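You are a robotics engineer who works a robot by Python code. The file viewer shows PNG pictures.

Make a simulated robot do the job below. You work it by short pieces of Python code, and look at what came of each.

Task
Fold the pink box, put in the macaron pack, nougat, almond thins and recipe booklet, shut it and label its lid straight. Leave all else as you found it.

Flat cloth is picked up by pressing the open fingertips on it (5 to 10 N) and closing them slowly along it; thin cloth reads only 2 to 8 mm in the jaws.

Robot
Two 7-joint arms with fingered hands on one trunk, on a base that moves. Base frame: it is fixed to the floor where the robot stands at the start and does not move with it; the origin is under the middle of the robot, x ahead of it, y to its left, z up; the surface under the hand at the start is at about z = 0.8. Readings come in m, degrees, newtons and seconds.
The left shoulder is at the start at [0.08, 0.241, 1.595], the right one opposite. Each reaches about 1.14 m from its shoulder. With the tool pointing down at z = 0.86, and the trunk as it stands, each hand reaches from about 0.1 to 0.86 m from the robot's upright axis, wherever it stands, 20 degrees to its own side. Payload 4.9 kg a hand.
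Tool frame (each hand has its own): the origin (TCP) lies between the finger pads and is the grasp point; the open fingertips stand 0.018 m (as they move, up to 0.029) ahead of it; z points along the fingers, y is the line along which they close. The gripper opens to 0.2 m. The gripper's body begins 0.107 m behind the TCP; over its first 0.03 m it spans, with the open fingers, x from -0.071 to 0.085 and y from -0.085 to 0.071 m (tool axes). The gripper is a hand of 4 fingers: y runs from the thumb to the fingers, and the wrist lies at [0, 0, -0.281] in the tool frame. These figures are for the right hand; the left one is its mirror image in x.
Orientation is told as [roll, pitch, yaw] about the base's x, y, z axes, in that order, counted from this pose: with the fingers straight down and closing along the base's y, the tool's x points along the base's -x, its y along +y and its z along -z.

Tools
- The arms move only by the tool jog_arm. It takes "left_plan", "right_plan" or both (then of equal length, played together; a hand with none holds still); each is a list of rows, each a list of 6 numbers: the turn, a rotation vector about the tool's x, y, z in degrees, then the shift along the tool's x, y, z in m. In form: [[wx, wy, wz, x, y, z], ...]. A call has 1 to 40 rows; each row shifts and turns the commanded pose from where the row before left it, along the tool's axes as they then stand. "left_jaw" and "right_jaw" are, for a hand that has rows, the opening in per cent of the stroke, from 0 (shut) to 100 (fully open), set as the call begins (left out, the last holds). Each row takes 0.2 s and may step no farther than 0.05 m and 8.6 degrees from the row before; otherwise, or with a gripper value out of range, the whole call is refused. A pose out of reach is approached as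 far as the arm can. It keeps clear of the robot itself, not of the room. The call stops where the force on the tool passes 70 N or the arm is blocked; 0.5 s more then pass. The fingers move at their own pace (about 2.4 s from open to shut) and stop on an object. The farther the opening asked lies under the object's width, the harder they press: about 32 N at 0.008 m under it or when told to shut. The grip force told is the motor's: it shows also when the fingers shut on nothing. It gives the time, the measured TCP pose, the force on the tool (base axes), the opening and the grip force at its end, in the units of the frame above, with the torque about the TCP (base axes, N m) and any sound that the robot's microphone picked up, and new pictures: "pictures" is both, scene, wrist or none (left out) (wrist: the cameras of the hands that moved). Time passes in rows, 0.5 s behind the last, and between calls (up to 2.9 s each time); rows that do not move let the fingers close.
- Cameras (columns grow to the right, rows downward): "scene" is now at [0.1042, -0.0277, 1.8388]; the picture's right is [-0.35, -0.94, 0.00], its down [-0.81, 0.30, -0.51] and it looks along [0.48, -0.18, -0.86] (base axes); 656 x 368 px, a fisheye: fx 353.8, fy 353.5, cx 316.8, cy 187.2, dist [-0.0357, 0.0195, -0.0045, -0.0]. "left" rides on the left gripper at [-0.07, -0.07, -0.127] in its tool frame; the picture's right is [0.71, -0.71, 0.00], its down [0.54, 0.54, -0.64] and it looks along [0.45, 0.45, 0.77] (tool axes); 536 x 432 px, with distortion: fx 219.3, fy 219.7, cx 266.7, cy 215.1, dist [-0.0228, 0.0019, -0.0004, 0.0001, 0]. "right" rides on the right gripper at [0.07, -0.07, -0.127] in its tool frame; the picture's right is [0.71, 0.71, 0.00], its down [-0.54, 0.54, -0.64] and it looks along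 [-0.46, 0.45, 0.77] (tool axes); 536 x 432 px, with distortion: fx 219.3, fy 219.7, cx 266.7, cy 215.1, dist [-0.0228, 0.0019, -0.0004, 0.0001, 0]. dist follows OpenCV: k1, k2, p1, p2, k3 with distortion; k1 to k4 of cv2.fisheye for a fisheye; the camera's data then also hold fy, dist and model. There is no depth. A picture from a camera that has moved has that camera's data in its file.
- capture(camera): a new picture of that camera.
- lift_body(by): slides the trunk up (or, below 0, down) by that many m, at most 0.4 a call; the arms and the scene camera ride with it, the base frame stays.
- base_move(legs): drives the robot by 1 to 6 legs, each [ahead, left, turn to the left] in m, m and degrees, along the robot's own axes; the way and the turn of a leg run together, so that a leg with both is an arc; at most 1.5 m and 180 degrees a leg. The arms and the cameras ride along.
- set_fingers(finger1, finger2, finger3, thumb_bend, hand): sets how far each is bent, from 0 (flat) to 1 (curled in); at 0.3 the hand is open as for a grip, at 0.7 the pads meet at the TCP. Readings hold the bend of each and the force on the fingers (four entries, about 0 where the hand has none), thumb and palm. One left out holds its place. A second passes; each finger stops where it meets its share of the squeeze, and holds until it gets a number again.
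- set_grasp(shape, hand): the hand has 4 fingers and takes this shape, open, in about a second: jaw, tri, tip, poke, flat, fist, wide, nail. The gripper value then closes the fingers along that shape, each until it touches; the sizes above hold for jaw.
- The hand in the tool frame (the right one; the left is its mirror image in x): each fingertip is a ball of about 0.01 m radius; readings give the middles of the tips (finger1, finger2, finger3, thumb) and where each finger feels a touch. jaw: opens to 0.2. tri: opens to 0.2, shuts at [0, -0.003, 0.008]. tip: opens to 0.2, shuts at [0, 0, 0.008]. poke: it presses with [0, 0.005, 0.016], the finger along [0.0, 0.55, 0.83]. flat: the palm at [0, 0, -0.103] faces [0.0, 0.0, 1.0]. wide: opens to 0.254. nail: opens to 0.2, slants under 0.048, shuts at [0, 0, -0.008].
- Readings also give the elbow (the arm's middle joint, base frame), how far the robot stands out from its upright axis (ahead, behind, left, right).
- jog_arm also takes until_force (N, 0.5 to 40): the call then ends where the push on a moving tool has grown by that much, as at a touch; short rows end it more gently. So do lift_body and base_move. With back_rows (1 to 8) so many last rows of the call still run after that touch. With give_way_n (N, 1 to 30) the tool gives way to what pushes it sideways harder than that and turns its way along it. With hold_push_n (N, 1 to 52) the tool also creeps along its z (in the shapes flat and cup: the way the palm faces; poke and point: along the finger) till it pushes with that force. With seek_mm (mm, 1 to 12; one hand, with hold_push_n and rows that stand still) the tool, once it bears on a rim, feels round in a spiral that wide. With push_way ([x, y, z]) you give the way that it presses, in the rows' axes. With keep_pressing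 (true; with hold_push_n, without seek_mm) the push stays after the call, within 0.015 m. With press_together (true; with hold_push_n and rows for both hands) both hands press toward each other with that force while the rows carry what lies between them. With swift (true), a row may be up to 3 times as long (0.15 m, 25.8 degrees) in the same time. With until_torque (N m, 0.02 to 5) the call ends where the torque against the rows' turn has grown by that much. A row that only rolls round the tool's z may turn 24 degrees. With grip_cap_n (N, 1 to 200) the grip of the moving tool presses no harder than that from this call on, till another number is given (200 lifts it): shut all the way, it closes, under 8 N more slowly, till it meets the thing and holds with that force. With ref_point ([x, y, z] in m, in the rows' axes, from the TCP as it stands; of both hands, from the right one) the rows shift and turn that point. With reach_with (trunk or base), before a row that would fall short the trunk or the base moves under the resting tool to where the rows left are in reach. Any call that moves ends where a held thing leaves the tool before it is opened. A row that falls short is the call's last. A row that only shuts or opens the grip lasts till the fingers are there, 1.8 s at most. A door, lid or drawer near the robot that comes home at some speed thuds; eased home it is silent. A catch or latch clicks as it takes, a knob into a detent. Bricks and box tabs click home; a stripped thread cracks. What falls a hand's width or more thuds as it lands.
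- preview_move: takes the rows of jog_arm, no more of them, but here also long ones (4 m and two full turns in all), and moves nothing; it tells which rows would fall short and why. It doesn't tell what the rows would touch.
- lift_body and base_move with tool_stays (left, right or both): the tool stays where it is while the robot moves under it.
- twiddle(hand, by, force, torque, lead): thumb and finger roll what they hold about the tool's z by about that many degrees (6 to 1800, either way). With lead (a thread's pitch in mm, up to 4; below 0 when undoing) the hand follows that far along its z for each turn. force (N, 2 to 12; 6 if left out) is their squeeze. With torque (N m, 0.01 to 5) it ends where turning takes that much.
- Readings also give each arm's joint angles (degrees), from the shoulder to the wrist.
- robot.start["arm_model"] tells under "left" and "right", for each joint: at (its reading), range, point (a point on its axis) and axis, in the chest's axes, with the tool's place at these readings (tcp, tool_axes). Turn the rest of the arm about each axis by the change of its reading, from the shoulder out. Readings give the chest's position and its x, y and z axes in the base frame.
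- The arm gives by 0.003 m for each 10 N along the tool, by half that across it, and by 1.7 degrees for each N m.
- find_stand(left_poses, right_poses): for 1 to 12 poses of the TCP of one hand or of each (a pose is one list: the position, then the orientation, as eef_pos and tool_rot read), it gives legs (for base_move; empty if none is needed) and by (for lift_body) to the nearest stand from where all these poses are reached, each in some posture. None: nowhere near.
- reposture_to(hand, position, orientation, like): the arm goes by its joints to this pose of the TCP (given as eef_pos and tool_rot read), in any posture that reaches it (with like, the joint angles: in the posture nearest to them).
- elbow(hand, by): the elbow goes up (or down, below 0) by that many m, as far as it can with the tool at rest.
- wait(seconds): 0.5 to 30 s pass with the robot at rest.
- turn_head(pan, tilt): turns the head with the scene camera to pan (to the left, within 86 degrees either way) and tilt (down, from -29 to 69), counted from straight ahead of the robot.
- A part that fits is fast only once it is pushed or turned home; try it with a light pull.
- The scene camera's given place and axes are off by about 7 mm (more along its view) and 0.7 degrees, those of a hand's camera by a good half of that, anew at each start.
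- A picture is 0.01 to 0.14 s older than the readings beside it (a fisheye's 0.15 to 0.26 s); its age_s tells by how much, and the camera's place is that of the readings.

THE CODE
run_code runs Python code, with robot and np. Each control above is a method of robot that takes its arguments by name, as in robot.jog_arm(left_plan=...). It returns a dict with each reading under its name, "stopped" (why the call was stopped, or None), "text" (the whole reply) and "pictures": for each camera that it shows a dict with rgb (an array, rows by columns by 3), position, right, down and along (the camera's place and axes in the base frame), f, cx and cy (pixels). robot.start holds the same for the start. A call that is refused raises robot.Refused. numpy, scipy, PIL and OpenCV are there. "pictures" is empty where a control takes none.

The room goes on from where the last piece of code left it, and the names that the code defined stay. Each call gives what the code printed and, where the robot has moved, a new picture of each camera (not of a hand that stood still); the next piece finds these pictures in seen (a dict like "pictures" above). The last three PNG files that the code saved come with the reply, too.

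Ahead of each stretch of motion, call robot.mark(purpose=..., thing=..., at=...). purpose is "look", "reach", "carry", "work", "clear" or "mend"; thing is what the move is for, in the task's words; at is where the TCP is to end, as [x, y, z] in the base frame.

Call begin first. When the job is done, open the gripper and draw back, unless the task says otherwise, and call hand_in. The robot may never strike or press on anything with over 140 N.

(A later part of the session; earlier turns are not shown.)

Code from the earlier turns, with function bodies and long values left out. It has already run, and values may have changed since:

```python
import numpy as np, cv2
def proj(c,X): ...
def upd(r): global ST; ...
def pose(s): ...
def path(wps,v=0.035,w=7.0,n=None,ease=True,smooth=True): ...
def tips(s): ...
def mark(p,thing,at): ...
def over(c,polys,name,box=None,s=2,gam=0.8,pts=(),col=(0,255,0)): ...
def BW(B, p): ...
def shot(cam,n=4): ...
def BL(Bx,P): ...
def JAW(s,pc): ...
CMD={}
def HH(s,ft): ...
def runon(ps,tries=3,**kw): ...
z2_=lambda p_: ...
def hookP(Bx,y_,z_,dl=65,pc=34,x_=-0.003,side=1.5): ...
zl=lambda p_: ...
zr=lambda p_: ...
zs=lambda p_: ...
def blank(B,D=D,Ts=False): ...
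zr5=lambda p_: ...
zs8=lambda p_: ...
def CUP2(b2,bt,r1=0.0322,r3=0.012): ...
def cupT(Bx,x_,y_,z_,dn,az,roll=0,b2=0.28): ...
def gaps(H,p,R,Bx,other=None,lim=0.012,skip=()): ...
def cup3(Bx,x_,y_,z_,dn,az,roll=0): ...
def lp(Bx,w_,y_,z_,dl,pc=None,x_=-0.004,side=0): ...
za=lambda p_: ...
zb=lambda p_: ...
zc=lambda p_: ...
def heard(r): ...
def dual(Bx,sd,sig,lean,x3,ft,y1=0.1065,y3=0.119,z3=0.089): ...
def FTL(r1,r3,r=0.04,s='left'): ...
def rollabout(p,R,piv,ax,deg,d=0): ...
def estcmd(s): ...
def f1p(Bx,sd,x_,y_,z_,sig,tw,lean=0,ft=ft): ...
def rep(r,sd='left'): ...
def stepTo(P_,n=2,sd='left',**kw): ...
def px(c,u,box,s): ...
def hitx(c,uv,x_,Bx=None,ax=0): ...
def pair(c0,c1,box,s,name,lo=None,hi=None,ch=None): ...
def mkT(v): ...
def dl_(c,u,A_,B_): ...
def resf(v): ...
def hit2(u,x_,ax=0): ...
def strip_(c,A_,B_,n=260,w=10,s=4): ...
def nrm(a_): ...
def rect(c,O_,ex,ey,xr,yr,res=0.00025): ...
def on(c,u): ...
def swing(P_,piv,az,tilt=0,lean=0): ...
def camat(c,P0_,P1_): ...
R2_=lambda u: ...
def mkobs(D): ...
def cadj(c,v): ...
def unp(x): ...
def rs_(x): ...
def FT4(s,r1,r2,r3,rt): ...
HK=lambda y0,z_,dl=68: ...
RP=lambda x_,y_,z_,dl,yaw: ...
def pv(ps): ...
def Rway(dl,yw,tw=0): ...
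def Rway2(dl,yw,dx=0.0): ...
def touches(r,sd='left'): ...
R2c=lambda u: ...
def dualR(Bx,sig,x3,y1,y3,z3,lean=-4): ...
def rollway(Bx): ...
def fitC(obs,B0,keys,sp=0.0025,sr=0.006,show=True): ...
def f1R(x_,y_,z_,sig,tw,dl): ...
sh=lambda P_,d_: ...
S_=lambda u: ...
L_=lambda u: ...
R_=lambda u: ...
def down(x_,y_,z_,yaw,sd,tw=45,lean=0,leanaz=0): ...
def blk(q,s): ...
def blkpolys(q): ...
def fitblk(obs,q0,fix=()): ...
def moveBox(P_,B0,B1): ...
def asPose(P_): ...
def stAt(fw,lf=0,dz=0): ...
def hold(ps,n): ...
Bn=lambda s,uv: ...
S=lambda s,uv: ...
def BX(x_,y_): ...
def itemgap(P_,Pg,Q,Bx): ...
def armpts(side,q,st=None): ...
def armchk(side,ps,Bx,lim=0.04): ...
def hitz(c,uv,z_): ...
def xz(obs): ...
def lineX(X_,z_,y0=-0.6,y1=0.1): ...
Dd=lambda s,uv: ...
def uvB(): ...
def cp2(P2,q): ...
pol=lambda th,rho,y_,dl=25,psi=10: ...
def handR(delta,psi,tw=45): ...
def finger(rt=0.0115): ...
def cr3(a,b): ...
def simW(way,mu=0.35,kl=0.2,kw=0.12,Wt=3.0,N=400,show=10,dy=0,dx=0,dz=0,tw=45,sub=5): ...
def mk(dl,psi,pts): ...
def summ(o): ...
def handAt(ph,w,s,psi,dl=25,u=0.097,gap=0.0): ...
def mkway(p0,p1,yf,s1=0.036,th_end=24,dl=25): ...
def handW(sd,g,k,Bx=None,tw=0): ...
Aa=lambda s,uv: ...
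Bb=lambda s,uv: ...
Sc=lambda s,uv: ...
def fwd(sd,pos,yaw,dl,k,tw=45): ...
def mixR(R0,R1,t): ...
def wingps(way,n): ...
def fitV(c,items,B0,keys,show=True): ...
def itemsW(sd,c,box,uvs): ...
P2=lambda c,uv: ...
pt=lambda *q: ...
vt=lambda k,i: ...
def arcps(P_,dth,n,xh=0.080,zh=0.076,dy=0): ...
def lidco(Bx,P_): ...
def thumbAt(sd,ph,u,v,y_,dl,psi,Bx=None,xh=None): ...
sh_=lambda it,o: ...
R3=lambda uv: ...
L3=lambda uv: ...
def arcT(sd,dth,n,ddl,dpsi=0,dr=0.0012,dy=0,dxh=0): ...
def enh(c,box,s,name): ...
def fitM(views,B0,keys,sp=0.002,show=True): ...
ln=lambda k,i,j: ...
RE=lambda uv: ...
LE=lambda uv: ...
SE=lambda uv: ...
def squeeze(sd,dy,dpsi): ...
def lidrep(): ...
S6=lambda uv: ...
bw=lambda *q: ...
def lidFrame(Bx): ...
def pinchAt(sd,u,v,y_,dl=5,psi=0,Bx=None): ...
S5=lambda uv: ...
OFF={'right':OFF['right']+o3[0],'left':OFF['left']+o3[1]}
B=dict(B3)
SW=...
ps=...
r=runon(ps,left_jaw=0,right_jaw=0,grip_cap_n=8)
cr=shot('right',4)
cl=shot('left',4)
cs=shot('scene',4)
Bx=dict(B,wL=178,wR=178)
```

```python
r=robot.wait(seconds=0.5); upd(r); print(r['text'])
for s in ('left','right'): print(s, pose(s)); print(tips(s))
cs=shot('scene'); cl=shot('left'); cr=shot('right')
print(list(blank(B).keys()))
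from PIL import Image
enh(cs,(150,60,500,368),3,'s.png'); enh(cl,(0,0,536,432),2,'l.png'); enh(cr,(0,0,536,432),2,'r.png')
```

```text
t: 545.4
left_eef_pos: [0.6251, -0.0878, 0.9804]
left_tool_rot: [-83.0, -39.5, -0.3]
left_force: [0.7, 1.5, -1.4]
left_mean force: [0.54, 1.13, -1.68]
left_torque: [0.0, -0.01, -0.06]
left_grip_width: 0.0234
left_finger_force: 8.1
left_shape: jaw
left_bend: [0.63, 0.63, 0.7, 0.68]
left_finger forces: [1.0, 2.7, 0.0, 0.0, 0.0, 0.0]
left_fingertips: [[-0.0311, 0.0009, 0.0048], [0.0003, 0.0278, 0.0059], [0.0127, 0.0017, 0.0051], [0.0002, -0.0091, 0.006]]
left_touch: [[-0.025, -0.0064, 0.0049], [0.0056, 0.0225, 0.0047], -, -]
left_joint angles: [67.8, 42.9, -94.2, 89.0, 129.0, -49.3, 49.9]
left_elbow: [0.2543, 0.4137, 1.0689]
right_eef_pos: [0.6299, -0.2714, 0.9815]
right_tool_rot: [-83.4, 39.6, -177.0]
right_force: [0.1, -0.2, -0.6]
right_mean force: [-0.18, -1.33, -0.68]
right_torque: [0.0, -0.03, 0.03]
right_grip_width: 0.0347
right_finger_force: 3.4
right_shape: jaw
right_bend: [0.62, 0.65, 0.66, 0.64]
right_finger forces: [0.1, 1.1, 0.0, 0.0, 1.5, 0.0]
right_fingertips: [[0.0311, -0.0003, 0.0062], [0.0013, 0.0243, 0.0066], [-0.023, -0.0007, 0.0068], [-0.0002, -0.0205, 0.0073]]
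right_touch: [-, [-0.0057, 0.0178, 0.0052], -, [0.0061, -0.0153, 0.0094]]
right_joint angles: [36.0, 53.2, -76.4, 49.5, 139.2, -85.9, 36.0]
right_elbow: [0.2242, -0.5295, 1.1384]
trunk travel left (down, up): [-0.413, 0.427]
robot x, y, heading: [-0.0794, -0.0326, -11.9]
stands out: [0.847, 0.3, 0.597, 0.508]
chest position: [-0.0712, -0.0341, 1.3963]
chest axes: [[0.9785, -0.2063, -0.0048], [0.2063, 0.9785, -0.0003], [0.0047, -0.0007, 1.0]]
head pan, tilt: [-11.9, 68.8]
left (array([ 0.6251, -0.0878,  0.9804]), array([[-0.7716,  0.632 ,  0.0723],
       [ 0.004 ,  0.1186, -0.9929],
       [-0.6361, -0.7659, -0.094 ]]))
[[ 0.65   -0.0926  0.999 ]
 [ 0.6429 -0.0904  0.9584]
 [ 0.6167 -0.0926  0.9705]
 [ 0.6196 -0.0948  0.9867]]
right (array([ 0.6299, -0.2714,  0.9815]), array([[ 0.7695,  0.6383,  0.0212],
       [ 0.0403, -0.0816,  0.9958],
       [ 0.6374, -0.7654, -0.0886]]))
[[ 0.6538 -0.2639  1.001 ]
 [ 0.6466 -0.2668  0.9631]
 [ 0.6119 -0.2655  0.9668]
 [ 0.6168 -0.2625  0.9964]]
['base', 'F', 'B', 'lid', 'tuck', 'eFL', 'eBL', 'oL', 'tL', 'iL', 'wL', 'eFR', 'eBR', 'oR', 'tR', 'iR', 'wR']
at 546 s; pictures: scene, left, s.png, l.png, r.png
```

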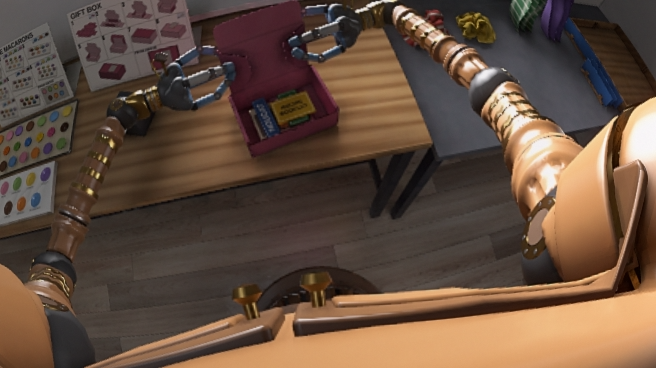

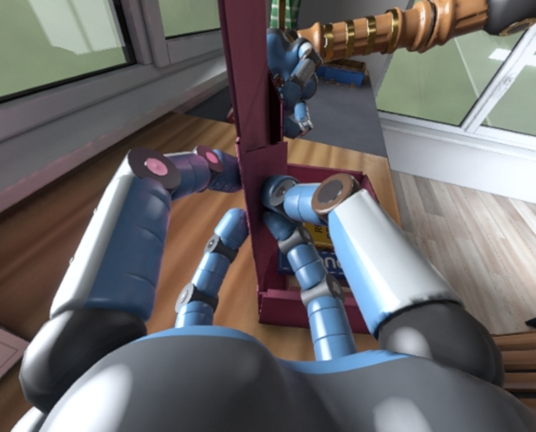

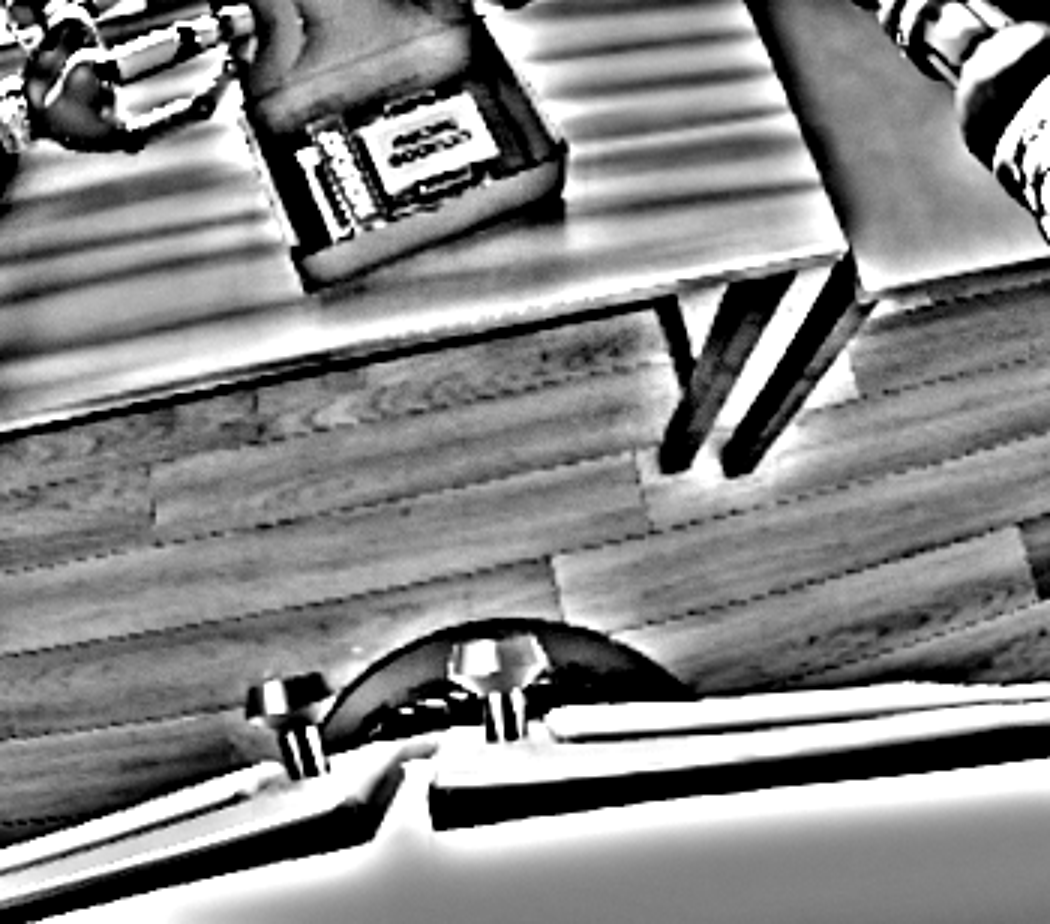

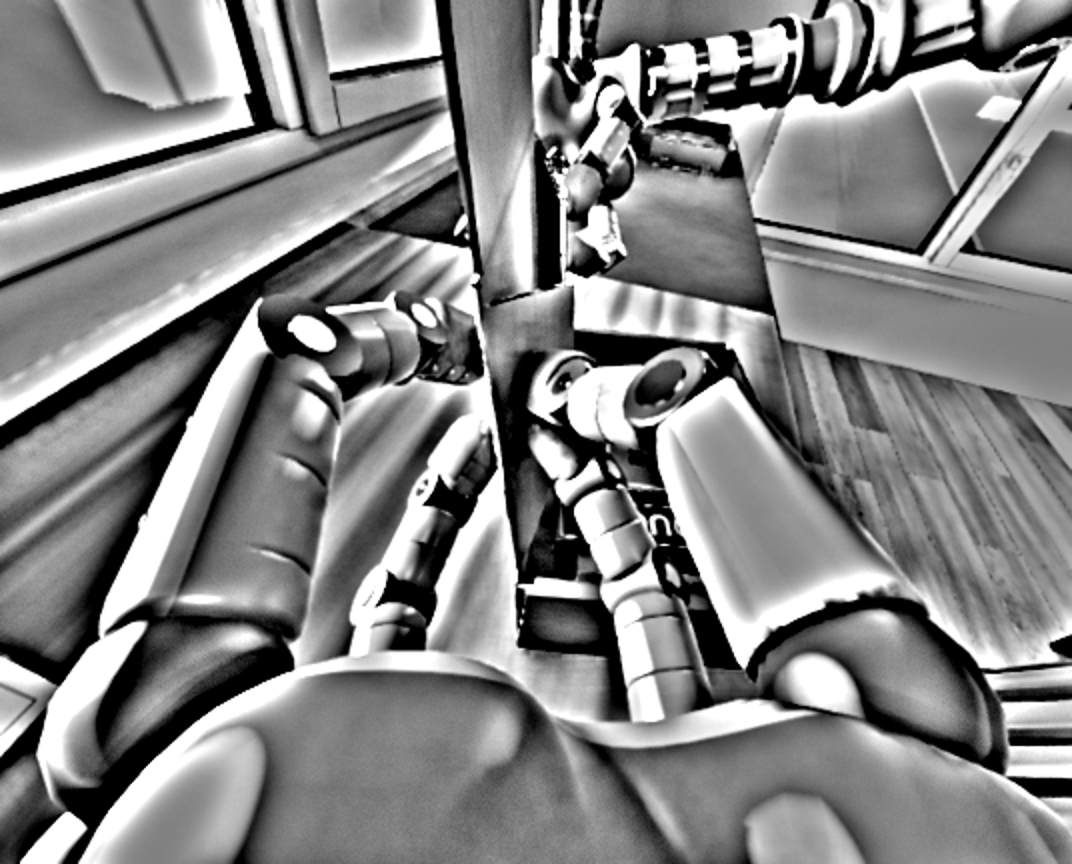

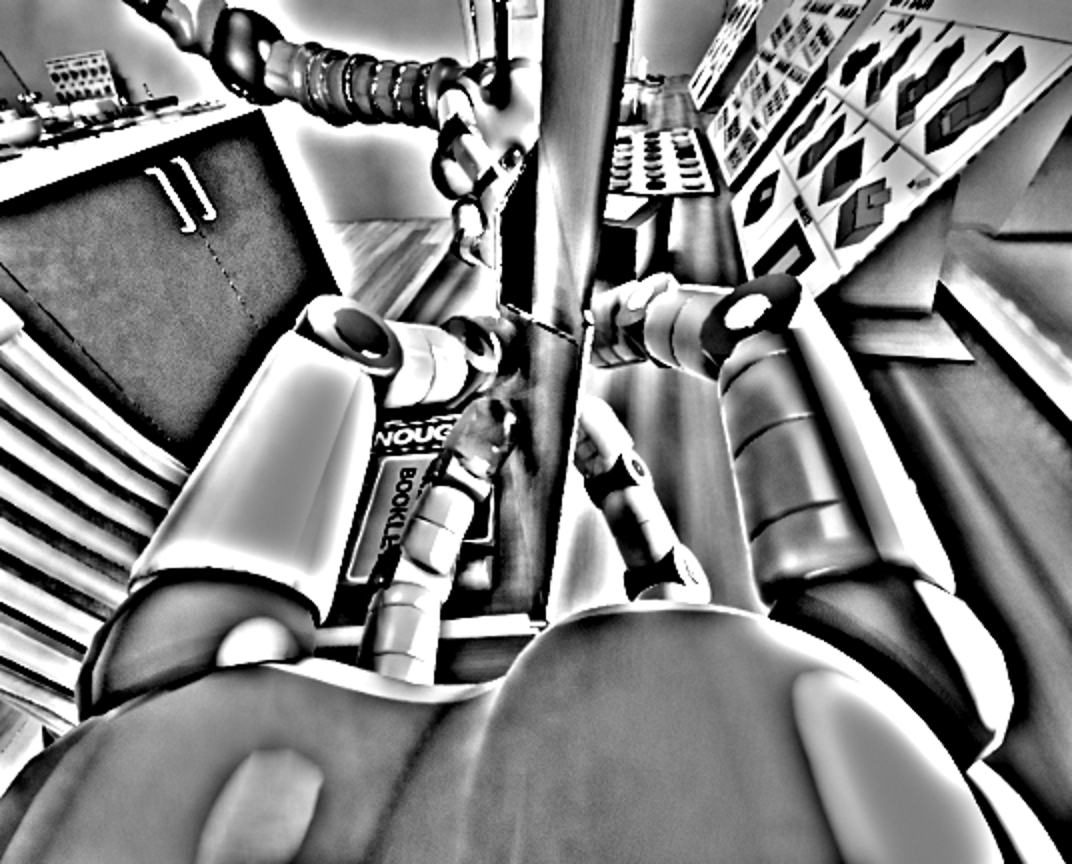

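```python
over(cl,[], 'l.png', box=(170,100,370,340), s=5, gam=0.6)
over(cr,[], 'r.png', box=(170,100,370,340), s=5, gam=0.6)
over(cs,[], 's.png', box=(150,0,400,170), s=5, gam=0.6)
for s in ('left','right'):
    print(s, np.round([lidco(B,t) for t in tips(s)],4))
```

```text
Traceback (most recent call last):
  File "code371", line 6, in <module>
    print(s, np.round([lidco(B,t) for t in tips(s)],4))
             ~~~~~~~~^^^^^^^^^^^^^^^^^^^^^^^^^^^^^^^^^
ValueError: setting an array element with a sequence. The requested array has an inhomogeneous shape after 2 dimensions. The detected shape was (4, 2) + inhomogeneous part.
at 546 s; pictures: l.png, r.png, s.png
```

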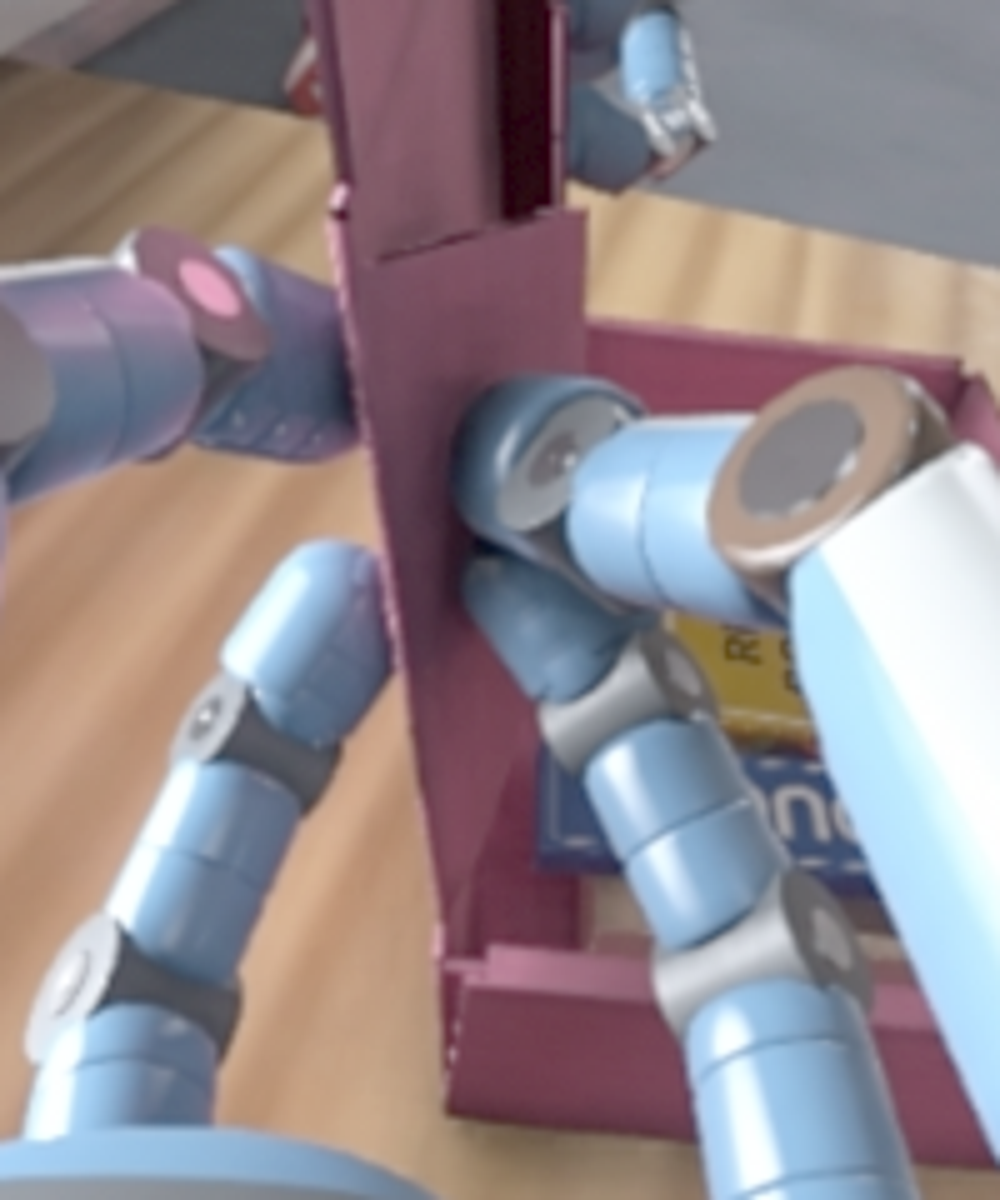

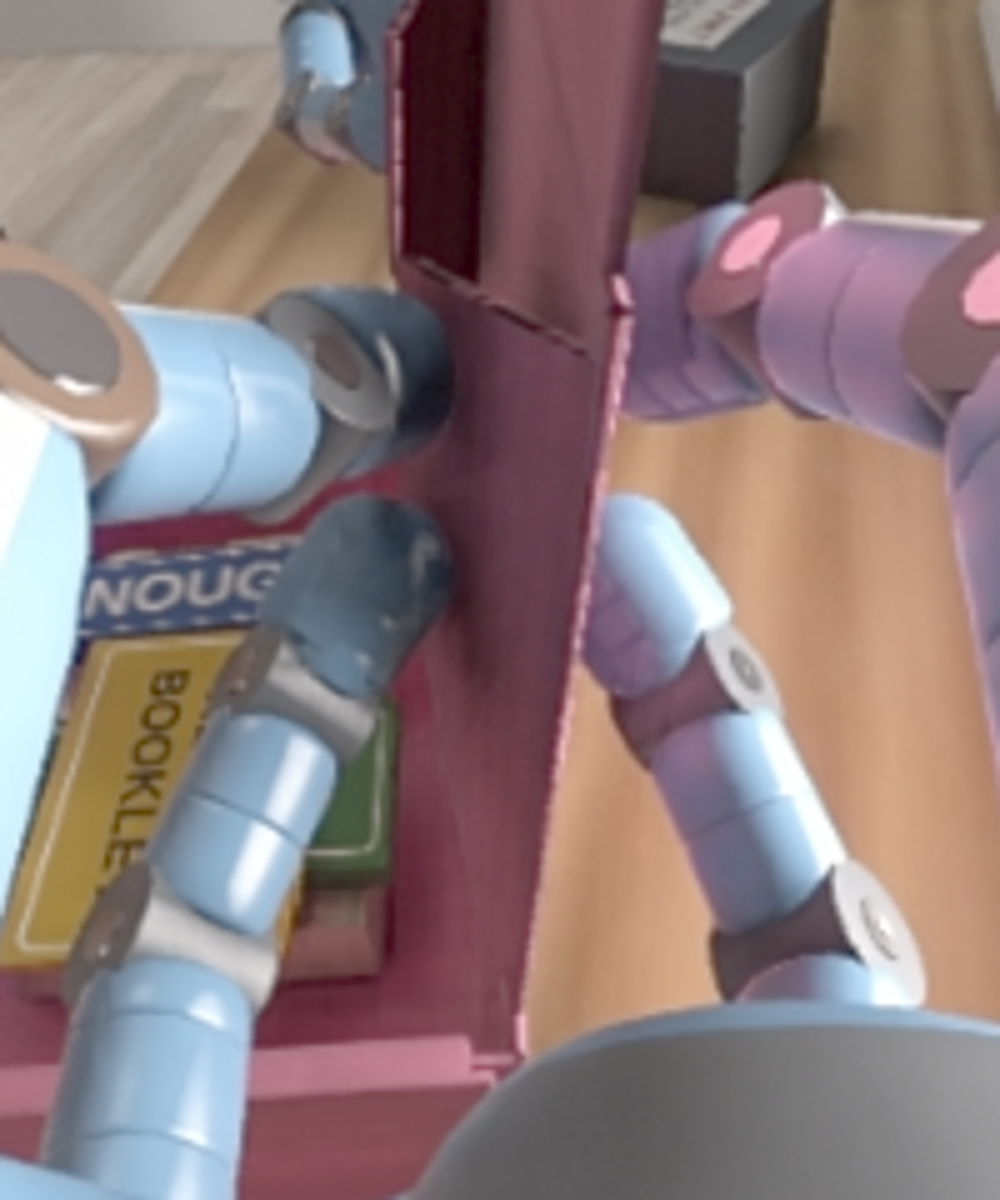

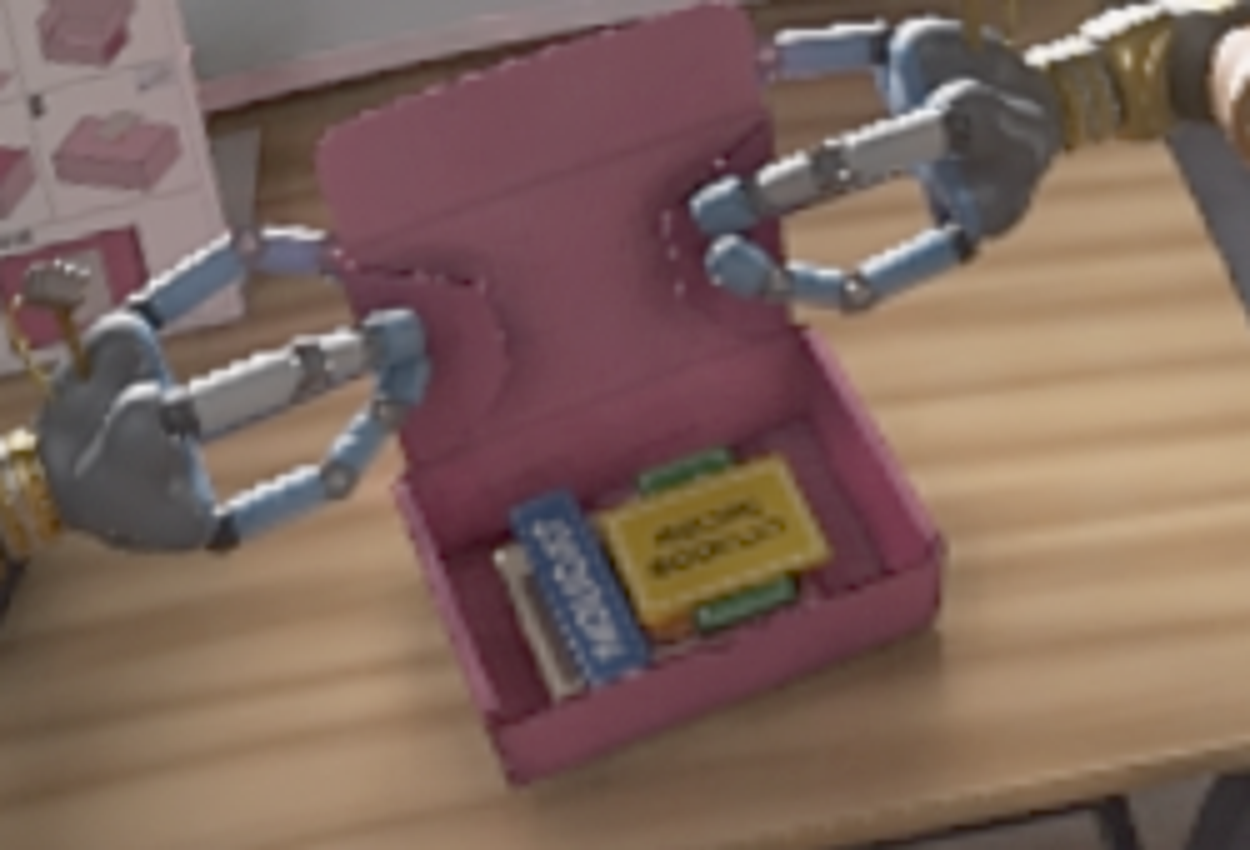

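```python
B1=dict(B); B1.update(wL=168,wR=168)
bl=blank(B1)
for k in ('base','F','B','lid','tuck','wL','wR','oL','tL','iL'): print(k, np.round([BL(B1,p) for p in bl[k]],4).tolist())
print(lidco(B,tips('left')[0]))
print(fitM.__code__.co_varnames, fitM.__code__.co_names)
print(vt('lid',0), ln('lid',0,1))
polys=[bl[k] for k in ('F','B','lid','tuck','wL','wR','oL','oR','tL','tR')]
over(cs,polys, 's.png', box=(150,0,400,170), s=5, gam=0.6)
over(cl,[p+OFF['left'] for p in polys], 'l.png', box=(170,0,400,340), s=4, gam=0.6)
over(cr,[p+OFF['right'] for p in polys], 'r.png', box=(140,0,370,340), s=4, gam=0.6)
```

```text
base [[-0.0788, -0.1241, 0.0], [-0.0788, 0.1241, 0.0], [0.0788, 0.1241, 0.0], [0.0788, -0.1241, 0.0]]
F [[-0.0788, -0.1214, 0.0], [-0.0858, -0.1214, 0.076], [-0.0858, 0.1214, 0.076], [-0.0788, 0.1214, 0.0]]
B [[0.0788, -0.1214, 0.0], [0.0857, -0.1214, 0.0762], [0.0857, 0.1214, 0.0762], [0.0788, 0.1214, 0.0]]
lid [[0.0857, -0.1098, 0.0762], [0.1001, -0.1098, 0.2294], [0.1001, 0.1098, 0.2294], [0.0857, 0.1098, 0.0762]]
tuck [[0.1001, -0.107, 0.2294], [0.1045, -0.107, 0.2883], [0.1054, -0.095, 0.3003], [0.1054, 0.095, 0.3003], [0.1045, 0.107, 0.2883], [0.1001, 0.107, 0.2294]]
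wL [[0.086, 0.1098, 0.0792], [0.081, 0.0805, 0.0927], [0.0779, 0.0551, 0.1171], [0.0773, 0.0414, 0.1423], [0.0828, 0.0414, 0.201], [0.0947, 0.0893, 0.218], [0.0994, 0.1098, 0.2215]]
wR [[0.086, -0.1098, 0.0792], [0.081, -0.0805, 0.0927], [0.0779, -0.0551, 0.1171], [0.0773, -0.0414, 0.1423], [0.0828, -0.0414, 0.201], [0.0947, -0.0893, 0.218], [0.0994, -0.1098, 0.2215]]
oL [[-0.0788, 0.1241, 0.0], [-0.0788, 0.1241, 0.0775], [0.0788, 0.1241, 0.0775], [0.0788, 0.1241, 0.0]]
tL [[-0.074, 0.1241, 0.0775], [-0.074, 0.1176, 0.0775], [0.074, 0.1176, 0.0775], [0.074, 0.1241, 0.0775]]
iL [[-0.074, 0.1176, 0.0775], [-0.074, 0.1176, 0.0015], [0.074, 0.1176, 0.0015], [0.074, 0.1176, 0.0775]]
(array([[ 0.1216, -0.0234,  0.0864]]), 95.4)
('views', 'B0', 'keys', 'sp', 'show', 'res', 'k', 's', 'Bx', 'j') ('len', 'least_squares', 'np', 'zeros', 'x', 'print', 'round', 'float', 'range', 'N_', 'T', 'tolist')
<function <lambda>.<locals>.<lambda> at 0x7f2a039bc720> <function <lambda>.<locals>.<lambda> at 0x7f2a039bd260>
at 546 s; pictures: s.png, l.png, r.png
```

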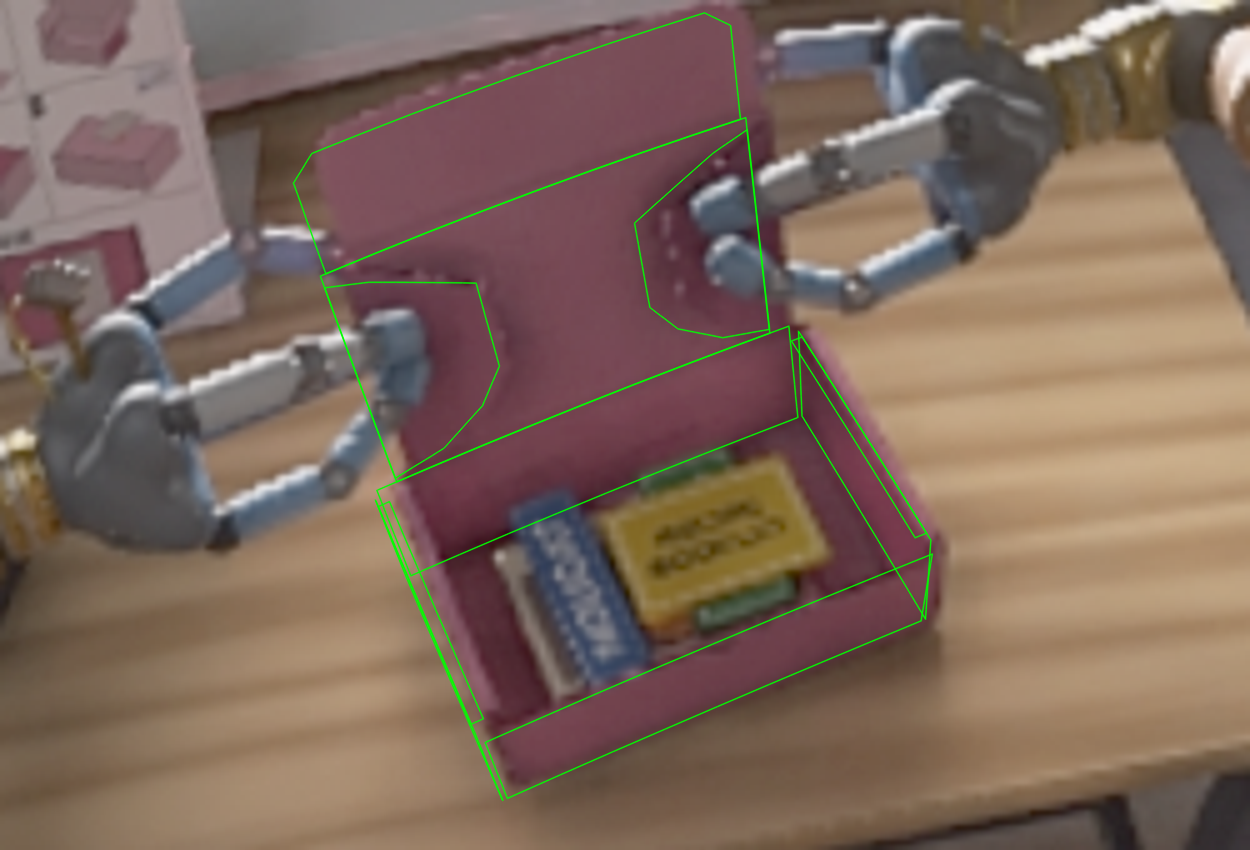

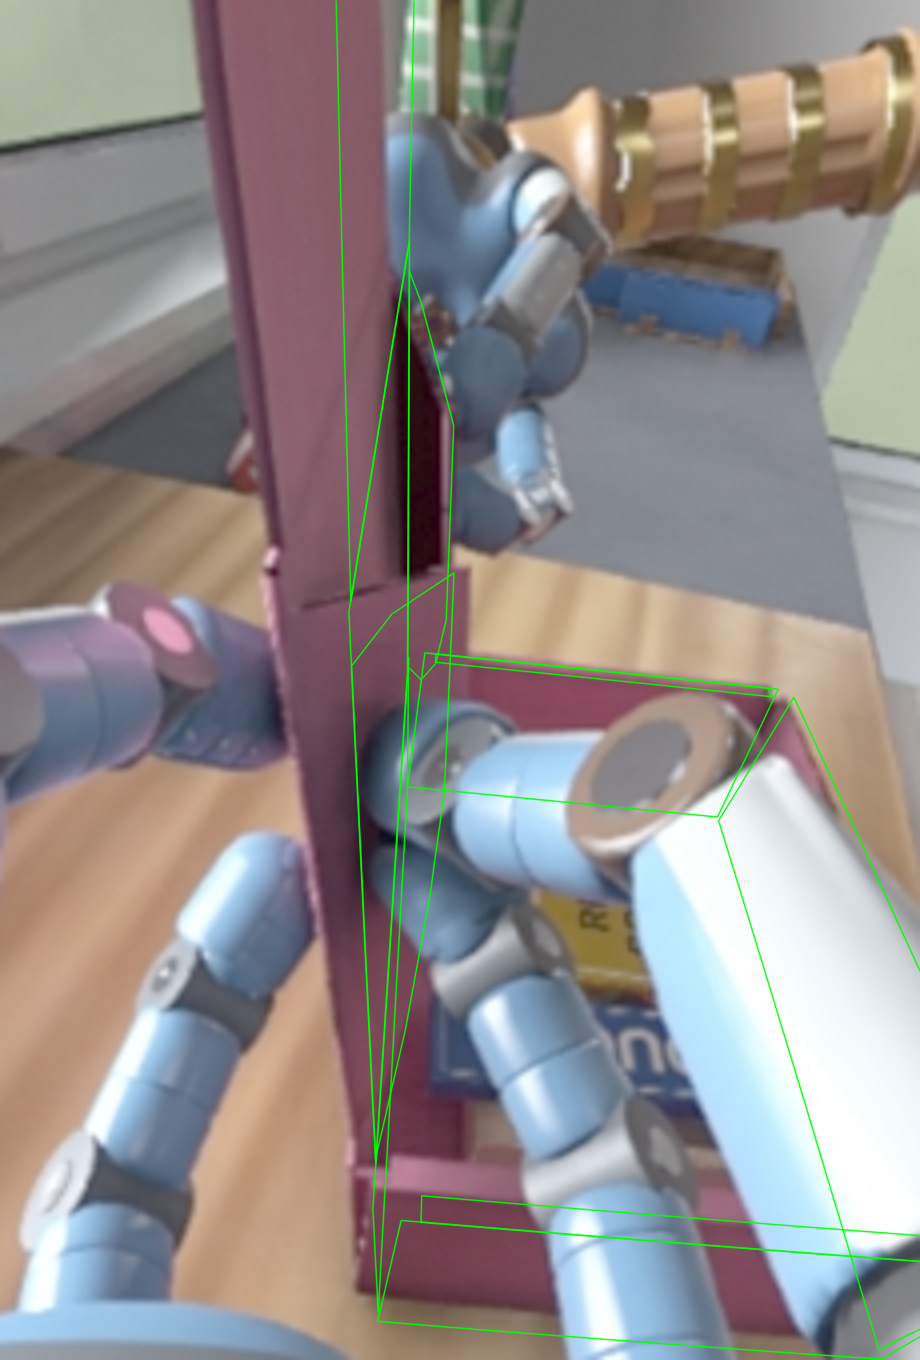

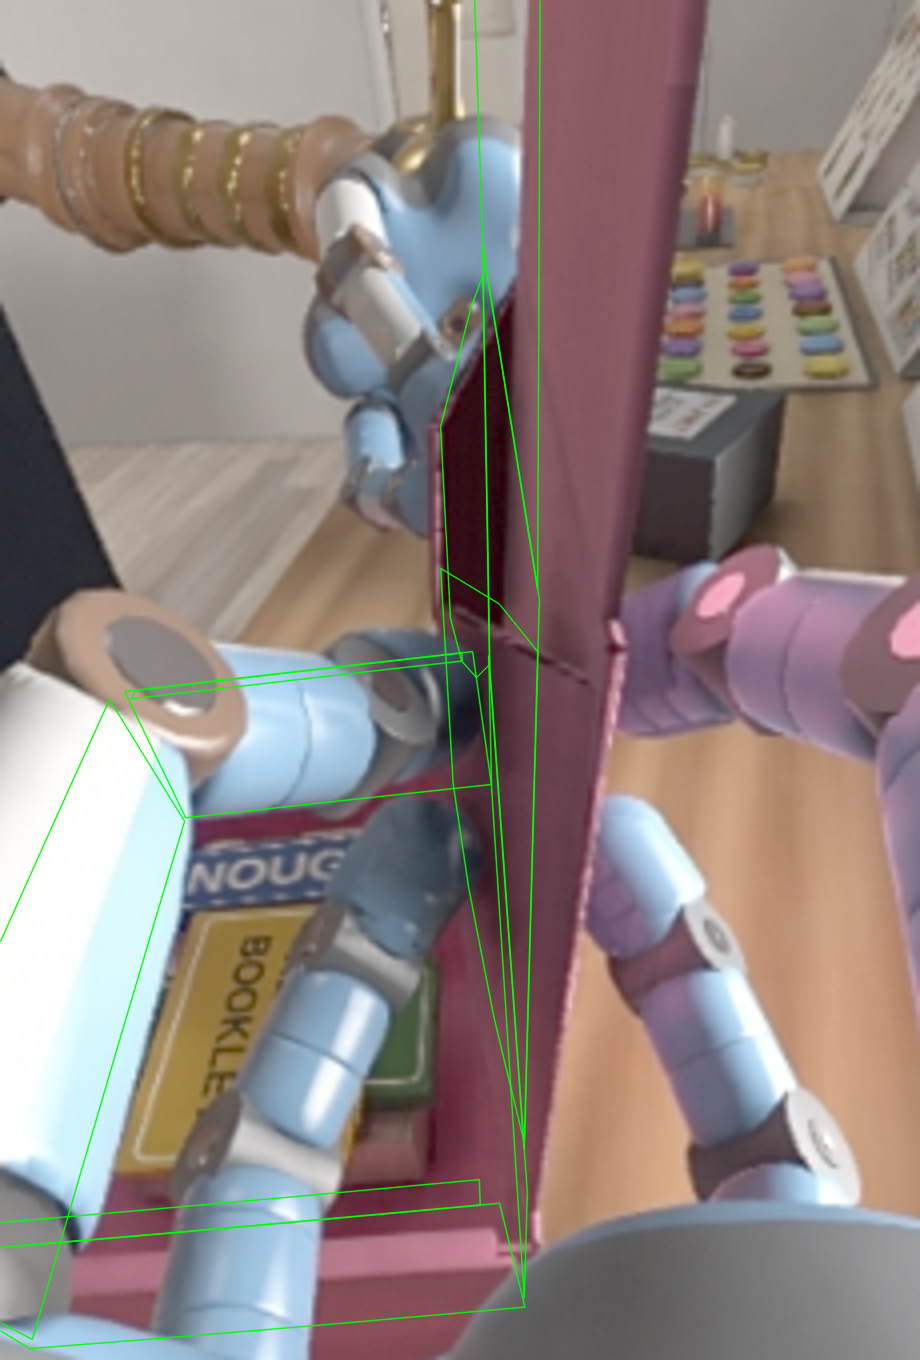

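```python
def U(u,v,box,s): return (box[0]+u/s-0.5+0.5/s, box[1]+v/s-0.5+0.5/s)
bs=(150,0,400,170); bL=(170,0,400,340); bR=(140,0,370,340)
def fitN(views,B0,keys,show=True,prior=None):
    from scipy.optimize import least_squares
    def mk(x):
        Bx=dict(B0)
        for k,d in zip(keys,x): Bx[k]=B0[k]+d*(0.001 if k in('x','y','z') else 1)
        return Bx
    def res(x):
        Bx=mk(x); bl=blank(Bx); out=[]
        for c,off,wt,items in views:
            for it in items:
                if it[0]=='v':
                    P=bl[it[1]][it[2]]+off; out+=list(wt*(proj(c,P[None])[0]-np.array(it[3])))
                elif it[0]=='p':
                    P=BW(Bx,np.array(it[1]))+off; out+=list(wt*(proj(c,np.atleast_2d(P))[0]-np.array(it[2])))
                else:
                    a=bl[it[1]][it[2]]+off; b=bl[it[1]][it[3]]+off
                    t=np.linspace(-0.1,1.1,121)[:,None]; q=proj(c,a+(b-a)*t); uv=np.array(it[4])
                    i=int(np.clip(np.argmin(np.linalg.norm(q-uv,axis=1)),1,119)); d=q[i+1]-q[i-1]; d/=np.linalg.norm(d)
                    out.append(wt*(d[0]*(uv-q[i])[1]-d[1]*(uv-q[i])[0]))
        out+=list(x*0.02)
        return np.array(out)
    r=least_squares(res,np.zeros(len(keys)),diff_step=None,x_scale=1.0)
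    Bx=mk(r.x)
    if show: print({k:round(float(Bx[k]),4) for k in keys}); print(np.round(r.fun[:-len(keys)],1))
    return Bx
Z3=np.zeros(3)
views=[(cs,Z3,1.0,[('v','base',1,U(512,785,bs,5)),('v','B',2,U(397,483,bs,5)),('v','B',1,U(805,325,bs,5)),('v','F',1,U(945,538,bs,5)),('l','tuck',0,5,U(600,168,bs,5)),('l','tuck',2,3,U(540,52,bs,5))]),
 (cl,OFF['left'],0.7,[('v','base',2,U(360,1290,bL,4)),('v','wL',6,U(270,570,bL,4)),('v','wL',0,U(355,1150,bL,4)),('l','tL',1,2,U(420,1158,bL,4)),('l','tR',1,2,U(600,672,bL,4)),('l','tuck',4,5,U(215,100,bL,4))]),
 (cr,OFF['right'],0.7,[('v','wR',6,U(620,645,bR,4)),('v','wR',0,U(538,1215,bR,4)),('l','tR',1,2,U(480,1233,bR,4)),('l','tR',1,2,U(50,1259,bR,4)),('l','tuck',0,1,U(680,100,bR,4))])]
B2=fitN(views,B1,['x','y','yaw','lid','tuck'])
bl=blank(B2)
polys=[bl[k] for k in ('F','B','lid','tuck','wL','wR','oL','oR','tL','tR')]
over(cs,polys, 's.png', box=bs, s=5, gam=0.6)
over(cl,[p+OFF['left'] for p in polys], 'l.png', box=bL, s=4, gam=0.6)
over(cr,[p+OFF['right'] for p in polys], 'r.png', box=bR, s=4, gam=0.6)
for s in ('left','right'):
    print(s, np.round(lidco(B2,tips(s)-OFF[s])[0],4), np.round(lidco(B2,pose(s)[0]-OFF[s])[0],4), lidco(B2,pose(s)[0])[1])
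```

```text
{'x': 0.1589, 'y': -0.1629, 'yaw': 12.824, 'lid': -2.5313, 'tuck': 2.1949}
[ 0.3 -0.3 -1.1 -1.8 -0.4 -2.  -0.2  0.8 -3.  -0.3 -0.  -1.2  0.6  8.5
 -0.2 -5.8 -0.6 -1.   0.1 -0.2  8.4  0.8 -5.9  2.1  0.8 -0. ]
left [[ 0.12   -0.011   0.0973]
 [ 0.0787 -0.0094  0.0997]
 [ 0.0873  0.0181  0.0979]
 [ 0.1037  0.0175  0.0956]] [[0.0982 0.0111 0.1025]] 97.7
right [[ 0.1197 -0.0123 -0.0742]
 [ 0.0813 -0.0102 -0.0769]
 [ 0.0802  0.0246 -0.075 ]
 [ 0.1102  0.0236 -0.0721]] [[ 0.0972  0.0088 -0.0812]] 97.7
at 546 s; pictures: s.png, l.png, r.png
```

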